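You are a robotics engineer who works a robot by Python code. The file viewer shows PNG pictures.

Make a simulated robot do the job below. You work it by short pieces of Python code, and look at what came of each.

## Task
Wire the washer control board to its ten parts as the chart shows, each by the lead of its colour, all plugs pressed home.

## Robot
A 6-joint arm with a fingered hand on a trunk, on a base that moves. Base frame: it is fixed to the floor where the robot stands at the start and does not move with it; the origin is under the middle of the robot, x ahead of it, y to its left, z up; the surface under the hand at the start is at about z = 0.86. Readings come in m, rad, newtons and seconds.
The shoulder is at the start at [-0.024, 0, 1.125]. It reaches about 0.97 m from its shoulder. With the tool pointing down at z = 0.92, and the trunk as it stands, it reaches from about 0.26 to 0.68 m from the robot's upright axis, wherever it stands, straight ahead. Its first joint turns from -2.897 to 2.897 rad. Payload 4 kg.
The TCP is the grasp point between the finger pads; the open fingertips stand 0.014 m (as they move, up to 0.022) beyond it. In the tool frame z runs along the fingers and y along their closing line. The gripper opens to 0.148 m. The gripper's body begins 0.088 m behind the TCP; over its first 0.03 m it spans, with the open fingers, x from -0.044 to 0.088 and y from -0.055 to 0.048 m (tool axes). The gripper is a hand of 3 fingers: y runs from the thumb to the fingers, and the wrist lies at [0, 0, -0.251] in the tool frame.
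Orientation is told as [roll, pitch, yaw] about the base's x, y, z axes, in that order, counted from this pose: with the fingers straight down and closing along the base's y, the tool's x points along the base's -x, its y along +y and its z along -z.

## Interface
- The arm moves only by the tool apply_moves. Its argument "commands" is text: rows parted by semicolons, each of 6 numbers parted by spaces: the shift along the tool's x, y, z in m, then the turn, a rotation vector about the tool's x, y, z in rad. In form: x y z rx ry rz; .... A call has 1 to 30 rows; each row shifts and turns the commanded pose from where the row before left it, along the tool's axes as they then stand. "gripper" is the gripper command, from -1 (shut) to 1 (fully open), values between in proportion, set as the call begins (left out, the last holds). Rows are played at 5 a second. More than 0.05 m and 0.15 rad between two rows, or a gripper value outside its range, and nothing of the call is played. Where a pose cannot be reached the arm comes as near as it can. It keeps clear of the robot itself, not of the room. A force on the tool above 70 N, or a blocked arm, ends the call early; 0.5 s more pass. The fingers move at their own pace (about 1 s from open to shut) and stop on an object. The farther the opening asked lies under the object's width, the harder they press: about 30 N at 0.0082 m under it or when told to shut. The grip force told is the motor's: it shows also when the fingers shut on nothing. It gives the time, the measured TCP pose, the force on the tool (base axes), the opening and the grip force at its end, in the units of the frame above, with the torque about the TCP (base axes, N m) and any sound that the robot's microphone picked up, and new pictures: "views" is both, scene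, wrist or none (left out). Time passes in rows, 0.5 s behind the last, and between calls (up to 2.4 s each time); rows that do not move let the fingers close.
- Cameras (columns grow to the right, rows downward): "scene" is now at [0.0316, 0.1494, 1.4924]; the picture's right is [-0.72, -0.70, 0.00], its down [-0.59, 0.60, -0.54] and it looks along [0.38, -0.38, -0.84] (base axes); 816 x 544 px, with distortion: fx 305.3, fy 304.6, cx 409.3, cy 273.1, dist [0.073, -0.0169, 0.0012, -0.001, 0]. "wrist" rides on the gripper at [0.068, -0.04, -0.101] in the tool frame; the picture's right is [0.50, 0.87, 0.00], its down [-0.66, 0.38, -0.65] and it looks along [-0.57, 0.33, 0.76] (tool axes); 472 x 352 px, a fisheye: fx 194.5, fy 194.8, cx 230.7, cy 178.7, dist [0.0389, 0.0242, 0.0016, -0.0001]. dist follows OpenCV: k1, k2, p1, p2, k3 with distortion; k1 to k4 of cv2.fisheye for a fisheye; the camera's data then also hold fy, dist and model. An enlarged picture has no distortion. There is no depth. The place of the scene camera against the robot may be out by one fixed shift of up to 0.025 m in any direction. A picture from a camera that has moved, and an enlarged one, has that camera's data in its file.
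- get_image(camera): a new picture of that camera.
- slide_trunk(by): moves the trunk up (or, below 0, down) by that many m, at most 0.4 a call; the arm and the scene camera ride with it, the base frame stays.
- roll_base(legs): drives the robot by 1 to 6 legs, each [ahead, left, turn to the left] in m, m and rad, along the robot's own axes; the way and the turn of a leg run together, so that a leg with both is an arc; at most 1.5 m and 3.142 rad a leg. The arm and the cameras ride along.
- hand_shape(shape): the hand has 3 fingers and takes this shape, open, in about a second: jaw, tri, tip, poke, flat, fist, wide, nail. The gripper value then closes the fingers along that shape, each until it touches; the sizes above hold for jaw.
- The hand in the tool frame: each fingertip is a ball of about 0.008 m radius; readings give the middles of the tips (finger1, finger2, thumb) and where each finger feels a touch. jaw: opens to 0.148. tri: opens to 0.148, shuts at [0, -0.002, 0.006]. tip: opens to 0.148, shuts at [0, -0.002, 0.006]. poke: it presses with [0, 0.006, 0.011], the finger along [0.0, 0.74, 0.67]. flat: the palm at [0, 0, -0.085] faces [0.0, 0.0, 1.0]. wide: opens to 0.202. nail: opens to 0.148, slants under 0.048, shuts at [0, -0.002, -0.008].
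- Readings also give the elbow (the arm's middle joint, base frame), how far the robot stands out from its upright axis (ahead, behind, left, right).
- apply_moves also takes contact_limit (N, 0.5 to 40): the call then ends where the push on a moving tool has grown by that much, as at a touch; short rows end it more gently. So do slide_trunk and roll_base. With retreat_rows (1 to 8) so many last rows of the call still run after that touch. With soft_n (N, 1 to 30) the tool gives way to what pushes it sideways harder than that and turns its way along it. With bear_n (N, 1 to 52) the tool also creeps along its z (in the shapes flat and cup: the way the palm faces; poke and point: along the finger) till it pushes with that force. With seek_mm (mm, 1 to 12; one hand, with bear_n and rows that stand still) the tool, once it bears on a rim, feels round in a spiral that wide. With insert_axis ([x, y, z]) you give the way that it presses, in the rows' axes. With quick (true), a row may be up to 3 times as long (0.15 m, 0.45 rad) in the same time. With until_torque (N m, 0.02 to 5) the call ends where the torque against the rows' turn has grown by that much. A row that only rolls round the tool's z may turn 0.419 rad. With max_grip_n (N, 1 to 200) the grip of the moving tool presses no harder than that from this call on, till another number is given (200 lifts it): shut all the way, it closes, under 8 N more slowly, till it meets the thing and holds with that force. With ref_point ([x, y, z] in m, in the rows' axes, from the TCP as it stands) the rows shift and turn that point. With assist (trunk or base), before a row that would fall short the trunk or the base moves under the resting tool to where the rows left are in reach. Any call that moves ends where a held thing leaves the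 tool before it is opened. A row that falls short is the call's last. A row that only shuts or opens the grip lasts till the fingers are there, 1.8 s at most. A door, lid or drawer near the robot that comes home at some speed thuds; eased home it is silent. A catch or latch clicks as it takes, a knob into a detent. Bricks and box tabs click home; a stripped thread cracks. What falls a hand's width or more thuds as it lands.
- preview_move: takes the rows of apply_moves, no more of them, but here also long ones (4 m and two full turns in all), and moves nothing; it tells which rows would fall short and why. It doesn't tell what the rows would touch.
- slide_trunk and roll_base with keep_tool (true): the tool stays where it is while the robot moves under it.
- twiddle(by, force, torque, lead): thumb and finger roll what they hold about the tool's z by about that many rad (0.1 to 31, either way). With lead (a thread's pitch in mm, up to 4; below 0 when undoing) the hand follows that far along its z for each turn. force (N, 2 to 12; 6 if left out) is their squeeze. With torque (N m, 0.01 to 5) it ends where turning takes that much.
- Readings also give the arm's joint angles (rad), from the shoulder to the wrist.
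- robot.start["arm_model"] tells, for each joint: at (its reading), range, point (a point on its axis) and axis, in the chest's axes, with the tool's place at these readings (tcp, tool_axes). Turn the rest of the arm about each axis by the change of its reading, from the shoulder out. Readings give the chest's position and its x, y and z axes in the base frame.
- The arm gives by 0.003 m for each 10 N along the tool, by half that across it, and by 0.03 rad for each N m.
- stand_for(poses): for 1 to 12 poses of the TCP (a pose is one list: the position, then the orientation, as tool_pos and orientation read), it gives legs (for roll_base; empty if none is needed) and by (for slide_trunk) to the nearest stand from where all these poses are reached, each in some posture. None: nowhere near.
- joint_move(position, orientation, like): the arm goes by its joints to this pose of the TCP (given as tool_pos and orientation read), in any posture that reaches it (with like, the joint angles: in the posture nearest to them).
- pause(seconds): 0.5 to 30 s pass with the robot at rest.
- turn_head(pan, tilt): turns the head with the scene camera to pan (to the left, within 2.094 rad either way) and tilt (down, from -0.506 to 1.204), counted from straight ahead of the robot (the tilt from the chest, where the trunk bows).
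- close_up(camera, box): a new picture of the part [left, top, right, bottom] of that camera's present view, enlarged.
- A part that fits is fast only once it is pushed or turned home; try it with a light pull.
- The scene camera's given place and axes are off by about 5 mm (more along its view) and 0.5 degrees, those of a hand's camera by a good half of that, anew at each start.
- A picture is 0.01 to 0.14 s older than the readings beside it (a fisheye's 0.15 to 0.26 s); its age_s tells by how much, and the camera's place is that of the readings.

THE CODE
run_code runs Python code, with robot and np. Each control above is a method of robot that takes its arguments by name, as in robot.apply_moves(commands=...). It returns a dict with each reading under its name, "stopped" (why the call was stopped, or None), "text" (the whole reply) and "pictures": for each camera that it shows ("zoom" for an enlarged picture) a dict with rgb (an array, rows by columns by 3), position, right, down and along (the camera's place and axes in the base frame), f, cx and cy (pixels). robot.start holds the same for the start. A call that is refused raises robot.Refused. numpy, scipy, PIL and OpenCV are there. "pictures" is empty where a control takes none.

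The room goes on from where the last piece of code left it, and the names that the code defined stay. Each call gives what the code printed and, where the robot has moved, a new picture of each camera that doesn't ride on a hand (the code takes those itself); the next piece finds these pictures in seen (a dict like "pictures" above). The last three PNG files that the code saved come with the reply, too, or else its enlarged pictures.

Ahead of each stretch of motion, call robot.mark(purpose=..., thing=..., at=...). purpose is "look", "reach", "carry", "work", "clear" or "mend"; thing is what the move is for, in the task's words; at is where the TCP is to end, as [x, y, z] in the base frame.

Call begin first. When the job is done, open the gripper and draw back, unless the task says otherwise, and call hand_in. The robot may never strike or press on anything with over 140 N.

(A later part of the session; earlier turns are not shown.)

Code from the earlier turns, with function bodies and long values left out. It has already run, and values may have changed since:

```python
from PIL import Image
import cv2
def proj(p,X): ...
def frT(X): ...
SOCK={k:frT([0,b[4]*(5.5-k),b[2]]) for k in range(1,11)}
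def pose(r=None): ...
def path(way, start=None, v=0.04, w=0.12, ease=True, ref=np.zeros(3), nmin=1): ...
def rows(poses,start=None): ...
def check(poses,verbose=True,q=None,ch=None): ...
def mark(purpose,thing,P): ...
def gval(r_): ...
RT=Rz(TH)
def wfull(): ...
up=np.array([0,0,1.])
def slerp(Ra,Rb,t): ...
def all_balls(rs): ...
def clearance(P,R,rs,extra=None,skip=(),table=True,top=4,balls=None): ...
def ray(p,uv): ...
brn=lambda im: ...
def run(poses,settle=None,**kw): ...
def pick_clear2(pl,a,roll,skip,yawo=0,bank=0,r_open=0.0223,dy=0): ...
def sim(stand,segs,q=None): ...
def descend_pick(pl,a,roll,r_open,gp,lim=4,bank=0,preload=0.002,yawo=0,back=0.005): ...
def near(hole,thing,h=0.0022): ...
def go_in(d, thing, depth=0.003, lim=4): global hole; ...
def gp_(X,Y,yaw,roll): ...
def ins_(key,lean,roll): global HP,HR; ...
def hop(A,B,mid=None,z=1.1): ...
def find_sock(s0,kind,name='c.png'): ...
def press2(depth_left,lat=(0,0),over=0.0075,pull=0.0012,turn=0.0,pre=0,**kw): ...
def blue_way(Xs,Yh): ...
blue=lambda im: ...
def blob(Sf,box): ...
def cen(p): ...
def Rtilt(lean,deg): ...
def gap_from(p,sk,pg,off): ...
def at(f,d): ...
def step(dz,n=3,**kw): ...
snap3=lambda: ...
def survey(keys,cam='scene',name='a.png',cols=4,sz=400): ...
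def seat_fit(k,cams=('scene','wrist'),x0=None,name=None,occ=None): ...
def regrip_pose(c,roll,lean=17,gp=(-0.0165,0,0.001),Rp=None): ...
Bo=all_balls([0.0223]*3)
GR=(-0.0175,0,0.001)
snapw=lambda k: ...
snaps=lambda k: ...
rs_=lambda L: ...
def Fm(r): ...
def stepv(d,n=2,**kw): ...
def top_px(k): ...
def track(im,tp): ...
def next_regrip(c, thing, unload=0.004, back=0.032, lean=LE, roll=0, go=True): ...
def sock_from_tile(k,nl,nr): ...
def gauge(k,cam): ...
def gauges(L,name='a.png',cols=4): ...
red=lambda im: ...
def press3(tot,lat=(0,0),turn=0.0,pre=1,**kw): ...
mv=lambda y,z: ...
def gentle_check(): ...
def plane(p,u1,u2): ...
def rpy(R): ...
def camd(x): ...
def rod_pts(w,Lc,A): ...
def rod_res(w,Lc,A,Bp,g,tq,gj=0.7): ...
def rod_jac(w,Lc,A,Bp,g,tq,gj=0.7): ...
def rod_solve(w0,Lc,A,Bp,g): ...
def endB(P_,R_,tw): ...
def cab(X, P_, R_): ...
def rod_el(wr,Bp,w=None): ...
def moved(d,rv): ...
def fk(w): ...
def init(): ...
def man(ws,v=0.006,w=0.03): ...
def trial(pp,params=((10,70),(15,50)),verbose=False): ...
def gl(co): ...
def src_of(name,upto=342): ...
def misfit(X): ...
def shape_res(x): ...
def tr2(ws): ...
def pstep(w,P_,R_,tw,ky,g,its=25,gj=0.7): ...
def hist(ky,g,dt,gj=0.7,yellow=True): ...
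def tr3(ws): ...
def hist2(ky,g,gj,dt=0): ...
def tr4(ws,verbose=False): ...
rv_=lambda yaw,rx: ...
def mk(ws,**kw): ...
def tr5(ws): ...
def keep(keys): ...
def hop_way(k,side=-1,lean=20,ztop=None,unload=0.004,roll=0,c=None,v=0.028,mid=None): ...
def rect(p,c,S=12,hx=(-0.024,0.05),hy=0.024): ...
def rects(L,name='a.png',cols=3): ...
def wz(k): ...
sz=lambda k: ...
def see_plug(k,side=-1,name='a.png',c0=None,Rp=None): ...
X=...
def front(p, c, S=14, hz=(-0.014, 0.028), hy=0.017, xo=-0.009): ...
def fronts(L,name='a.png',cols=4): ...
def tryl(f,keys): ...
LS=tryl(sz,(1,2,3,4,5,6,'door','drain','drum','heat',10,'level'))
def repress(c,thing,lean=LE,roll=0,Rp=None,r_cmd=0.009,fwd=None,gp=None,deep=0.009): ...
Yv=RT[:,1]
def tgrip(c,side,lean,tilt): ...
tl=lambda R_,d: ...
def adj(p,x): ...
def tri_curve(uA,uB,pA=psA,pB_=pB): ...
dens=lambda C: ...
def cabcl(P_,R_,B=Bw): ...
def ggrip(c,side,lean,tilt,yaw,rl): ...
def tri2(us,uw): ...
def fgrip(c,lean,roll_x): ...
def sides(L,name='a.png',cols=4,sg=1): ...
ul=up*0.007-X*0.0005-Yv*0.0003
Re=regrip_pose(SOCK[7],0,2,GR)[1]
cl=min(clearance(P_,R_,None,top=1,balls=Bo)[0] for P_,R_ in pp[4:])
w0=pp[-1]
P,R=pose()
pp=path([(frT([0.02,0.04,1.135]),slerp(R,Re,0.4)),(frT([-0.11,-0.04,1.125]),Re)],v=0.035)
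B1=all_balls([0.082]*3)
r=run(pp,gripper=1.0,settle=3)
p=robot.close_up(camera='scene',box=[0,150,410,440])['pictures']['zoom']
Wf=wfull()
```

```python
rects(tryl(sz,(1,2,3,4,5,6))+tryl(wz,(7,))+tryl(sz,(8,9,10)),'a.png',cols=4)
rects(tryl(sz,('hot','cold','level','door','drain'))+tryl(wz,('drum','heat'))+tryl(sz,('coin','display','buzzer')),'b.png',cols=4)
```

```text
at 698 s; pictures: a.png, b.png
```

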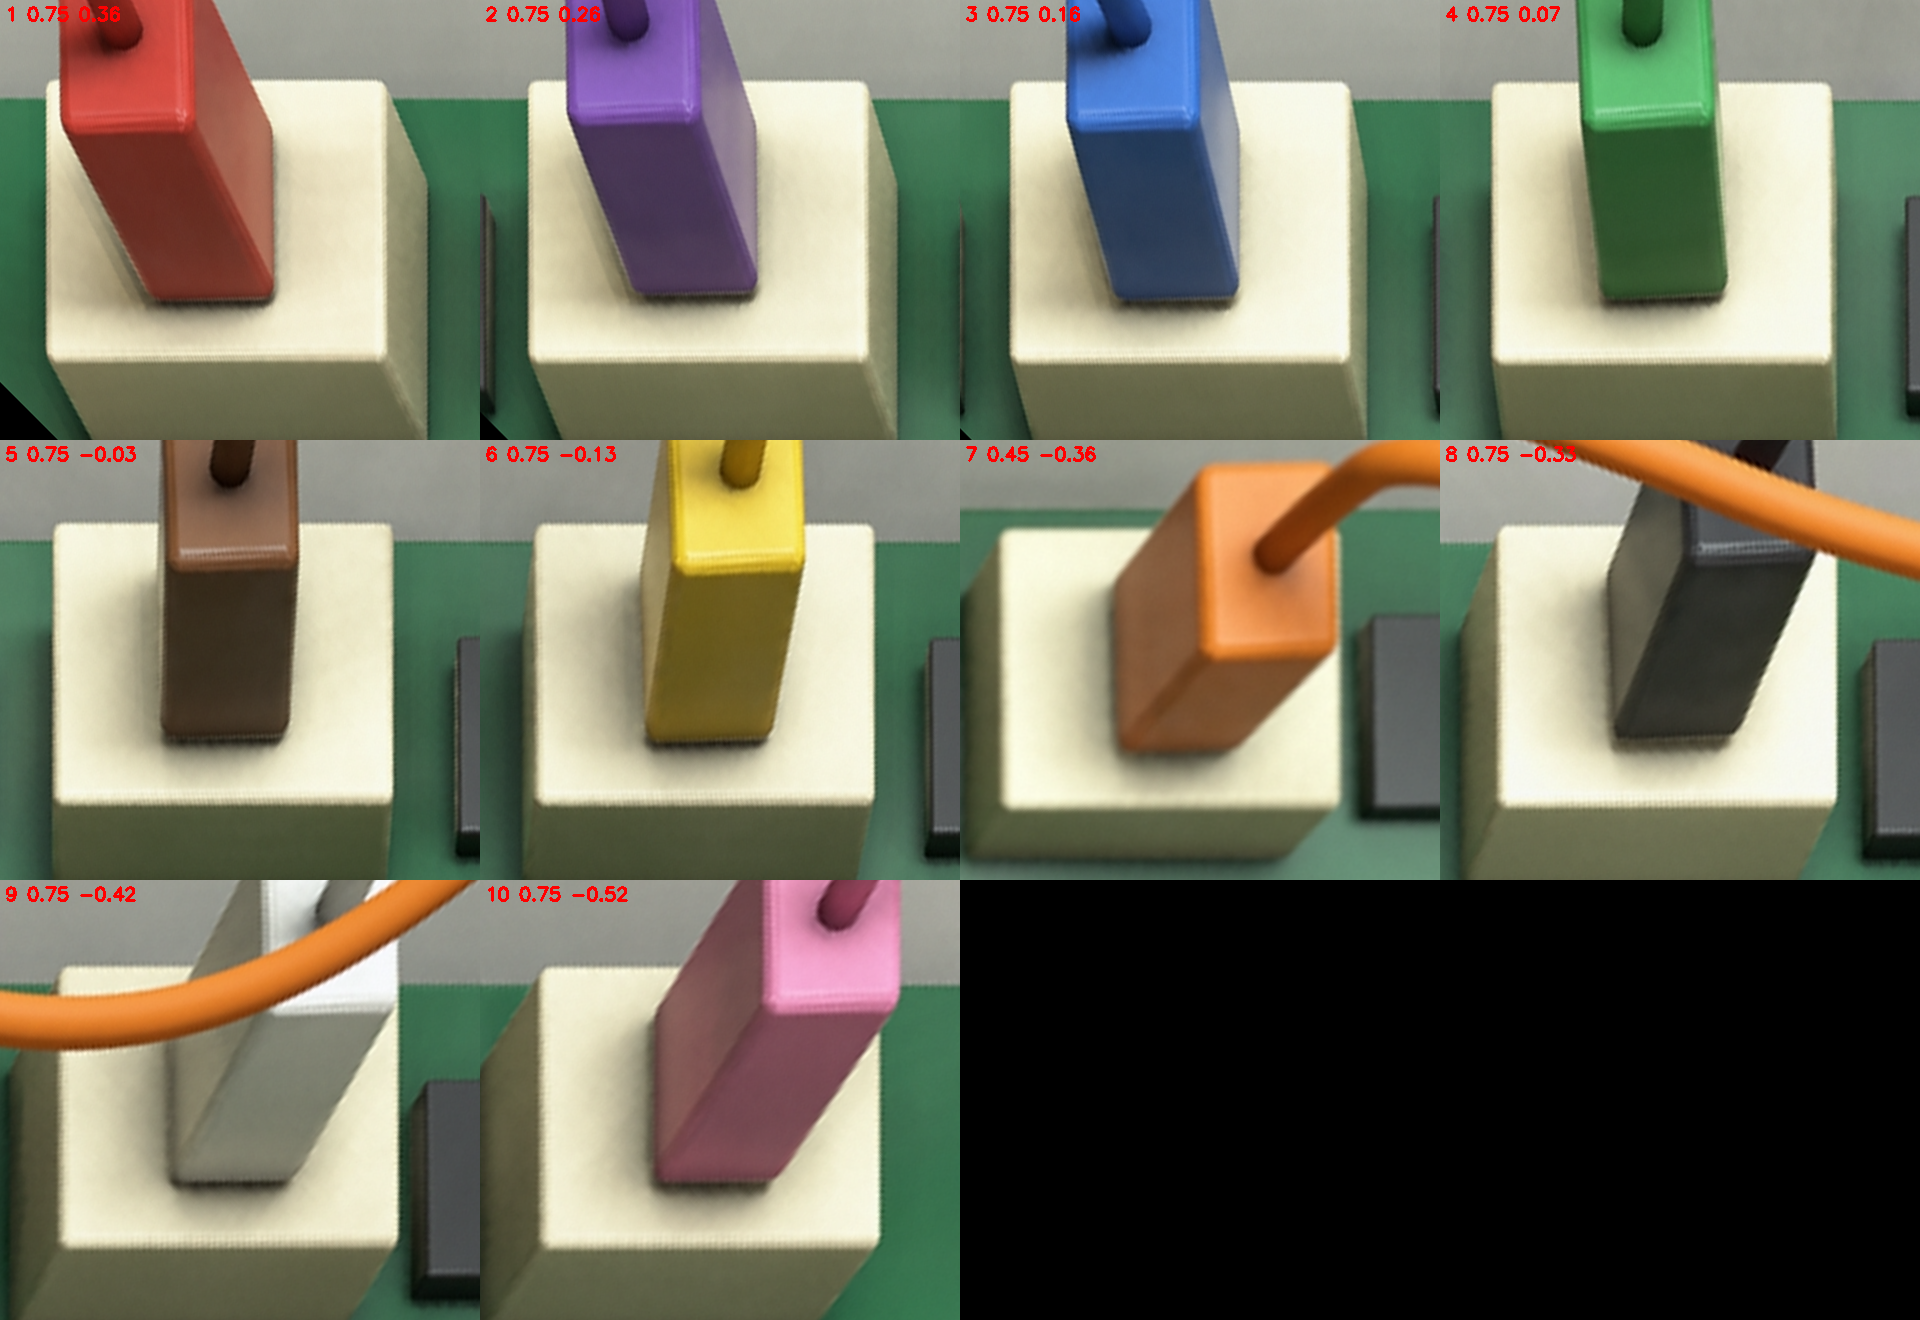

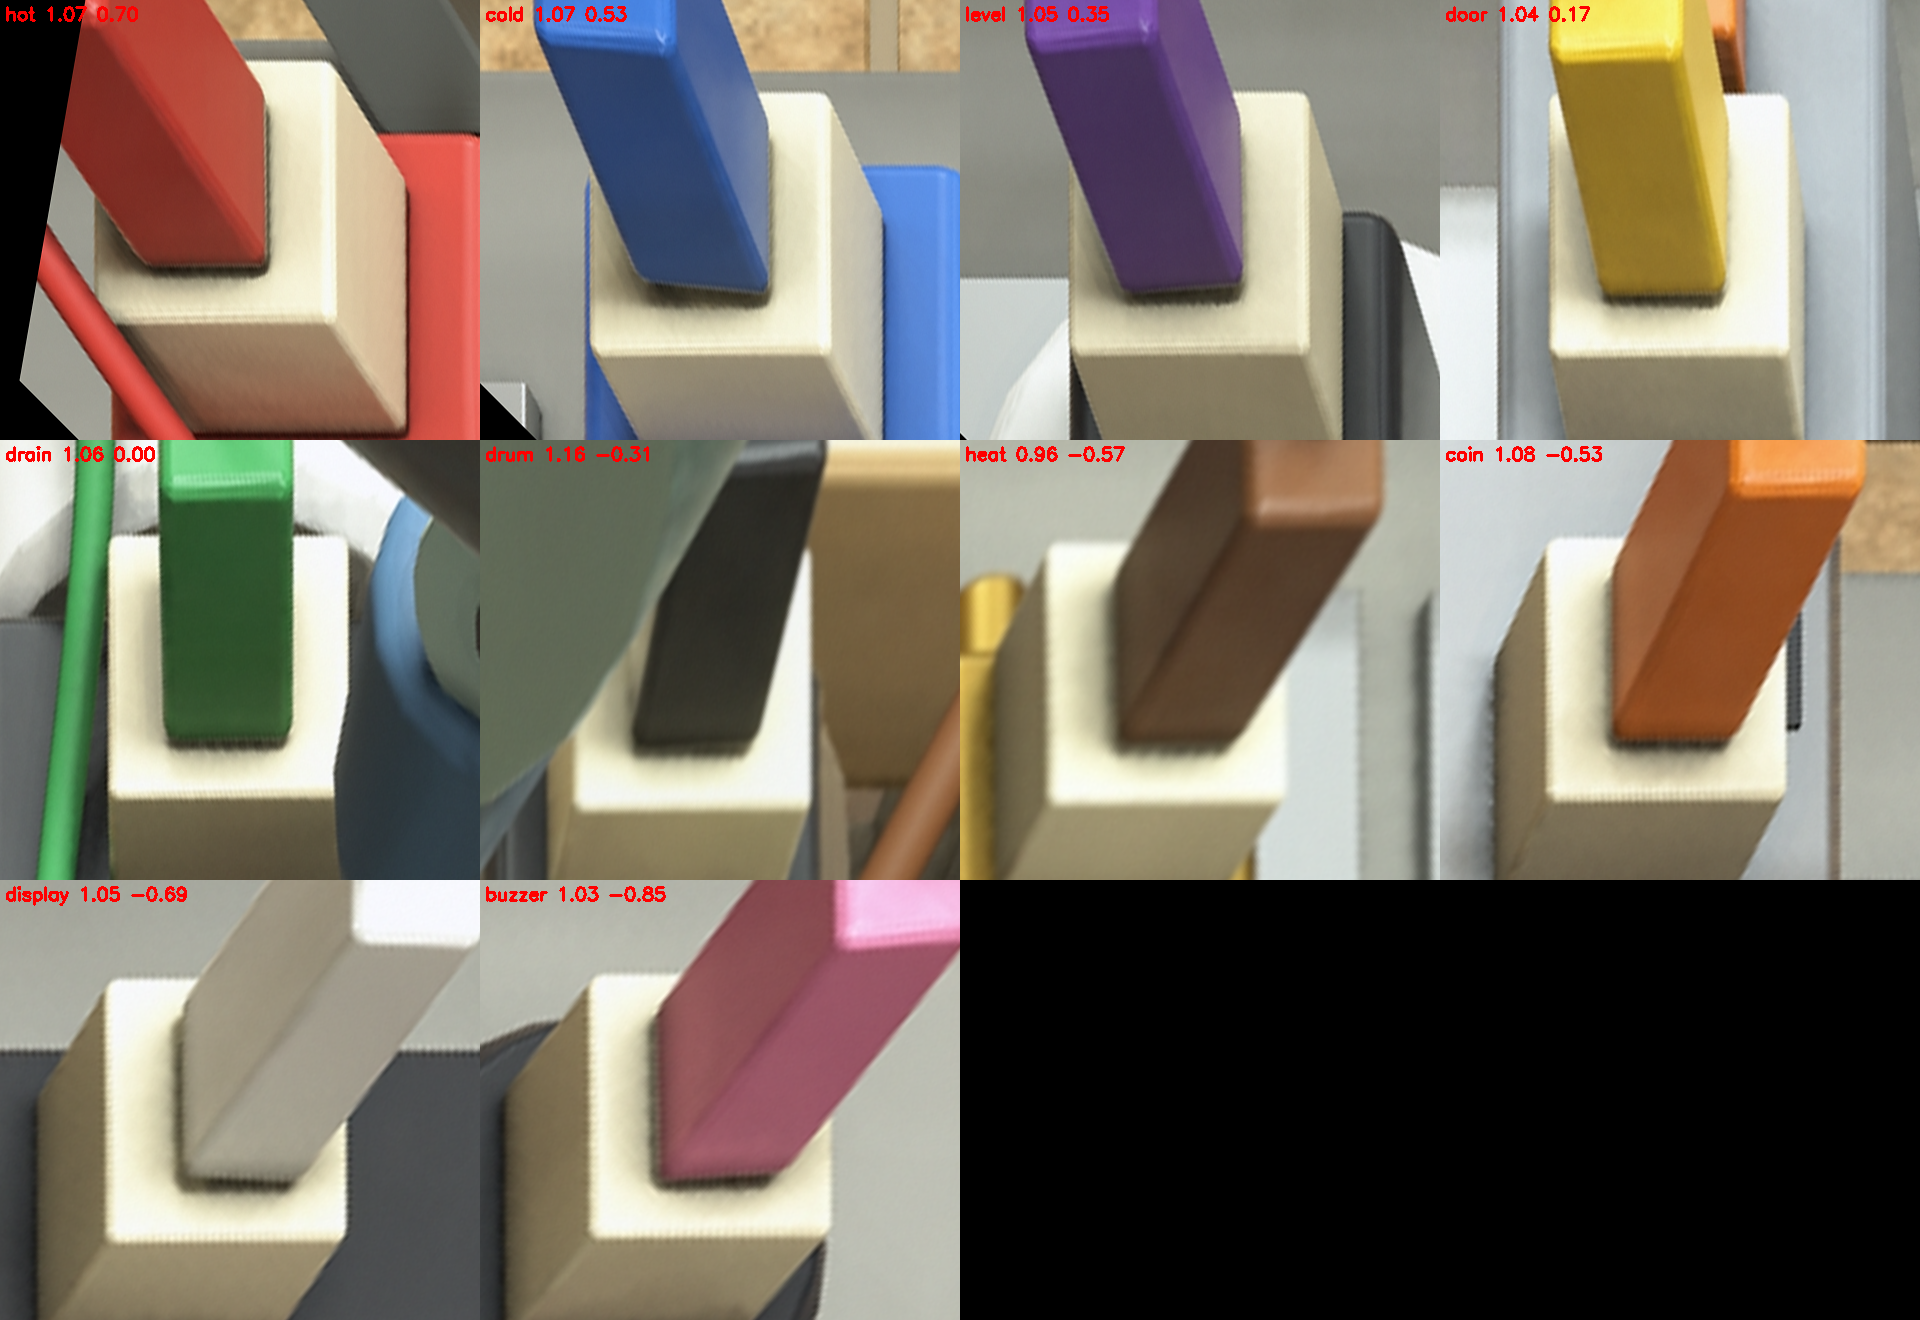

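Request:
hand_in()

```text
Handed in.
```

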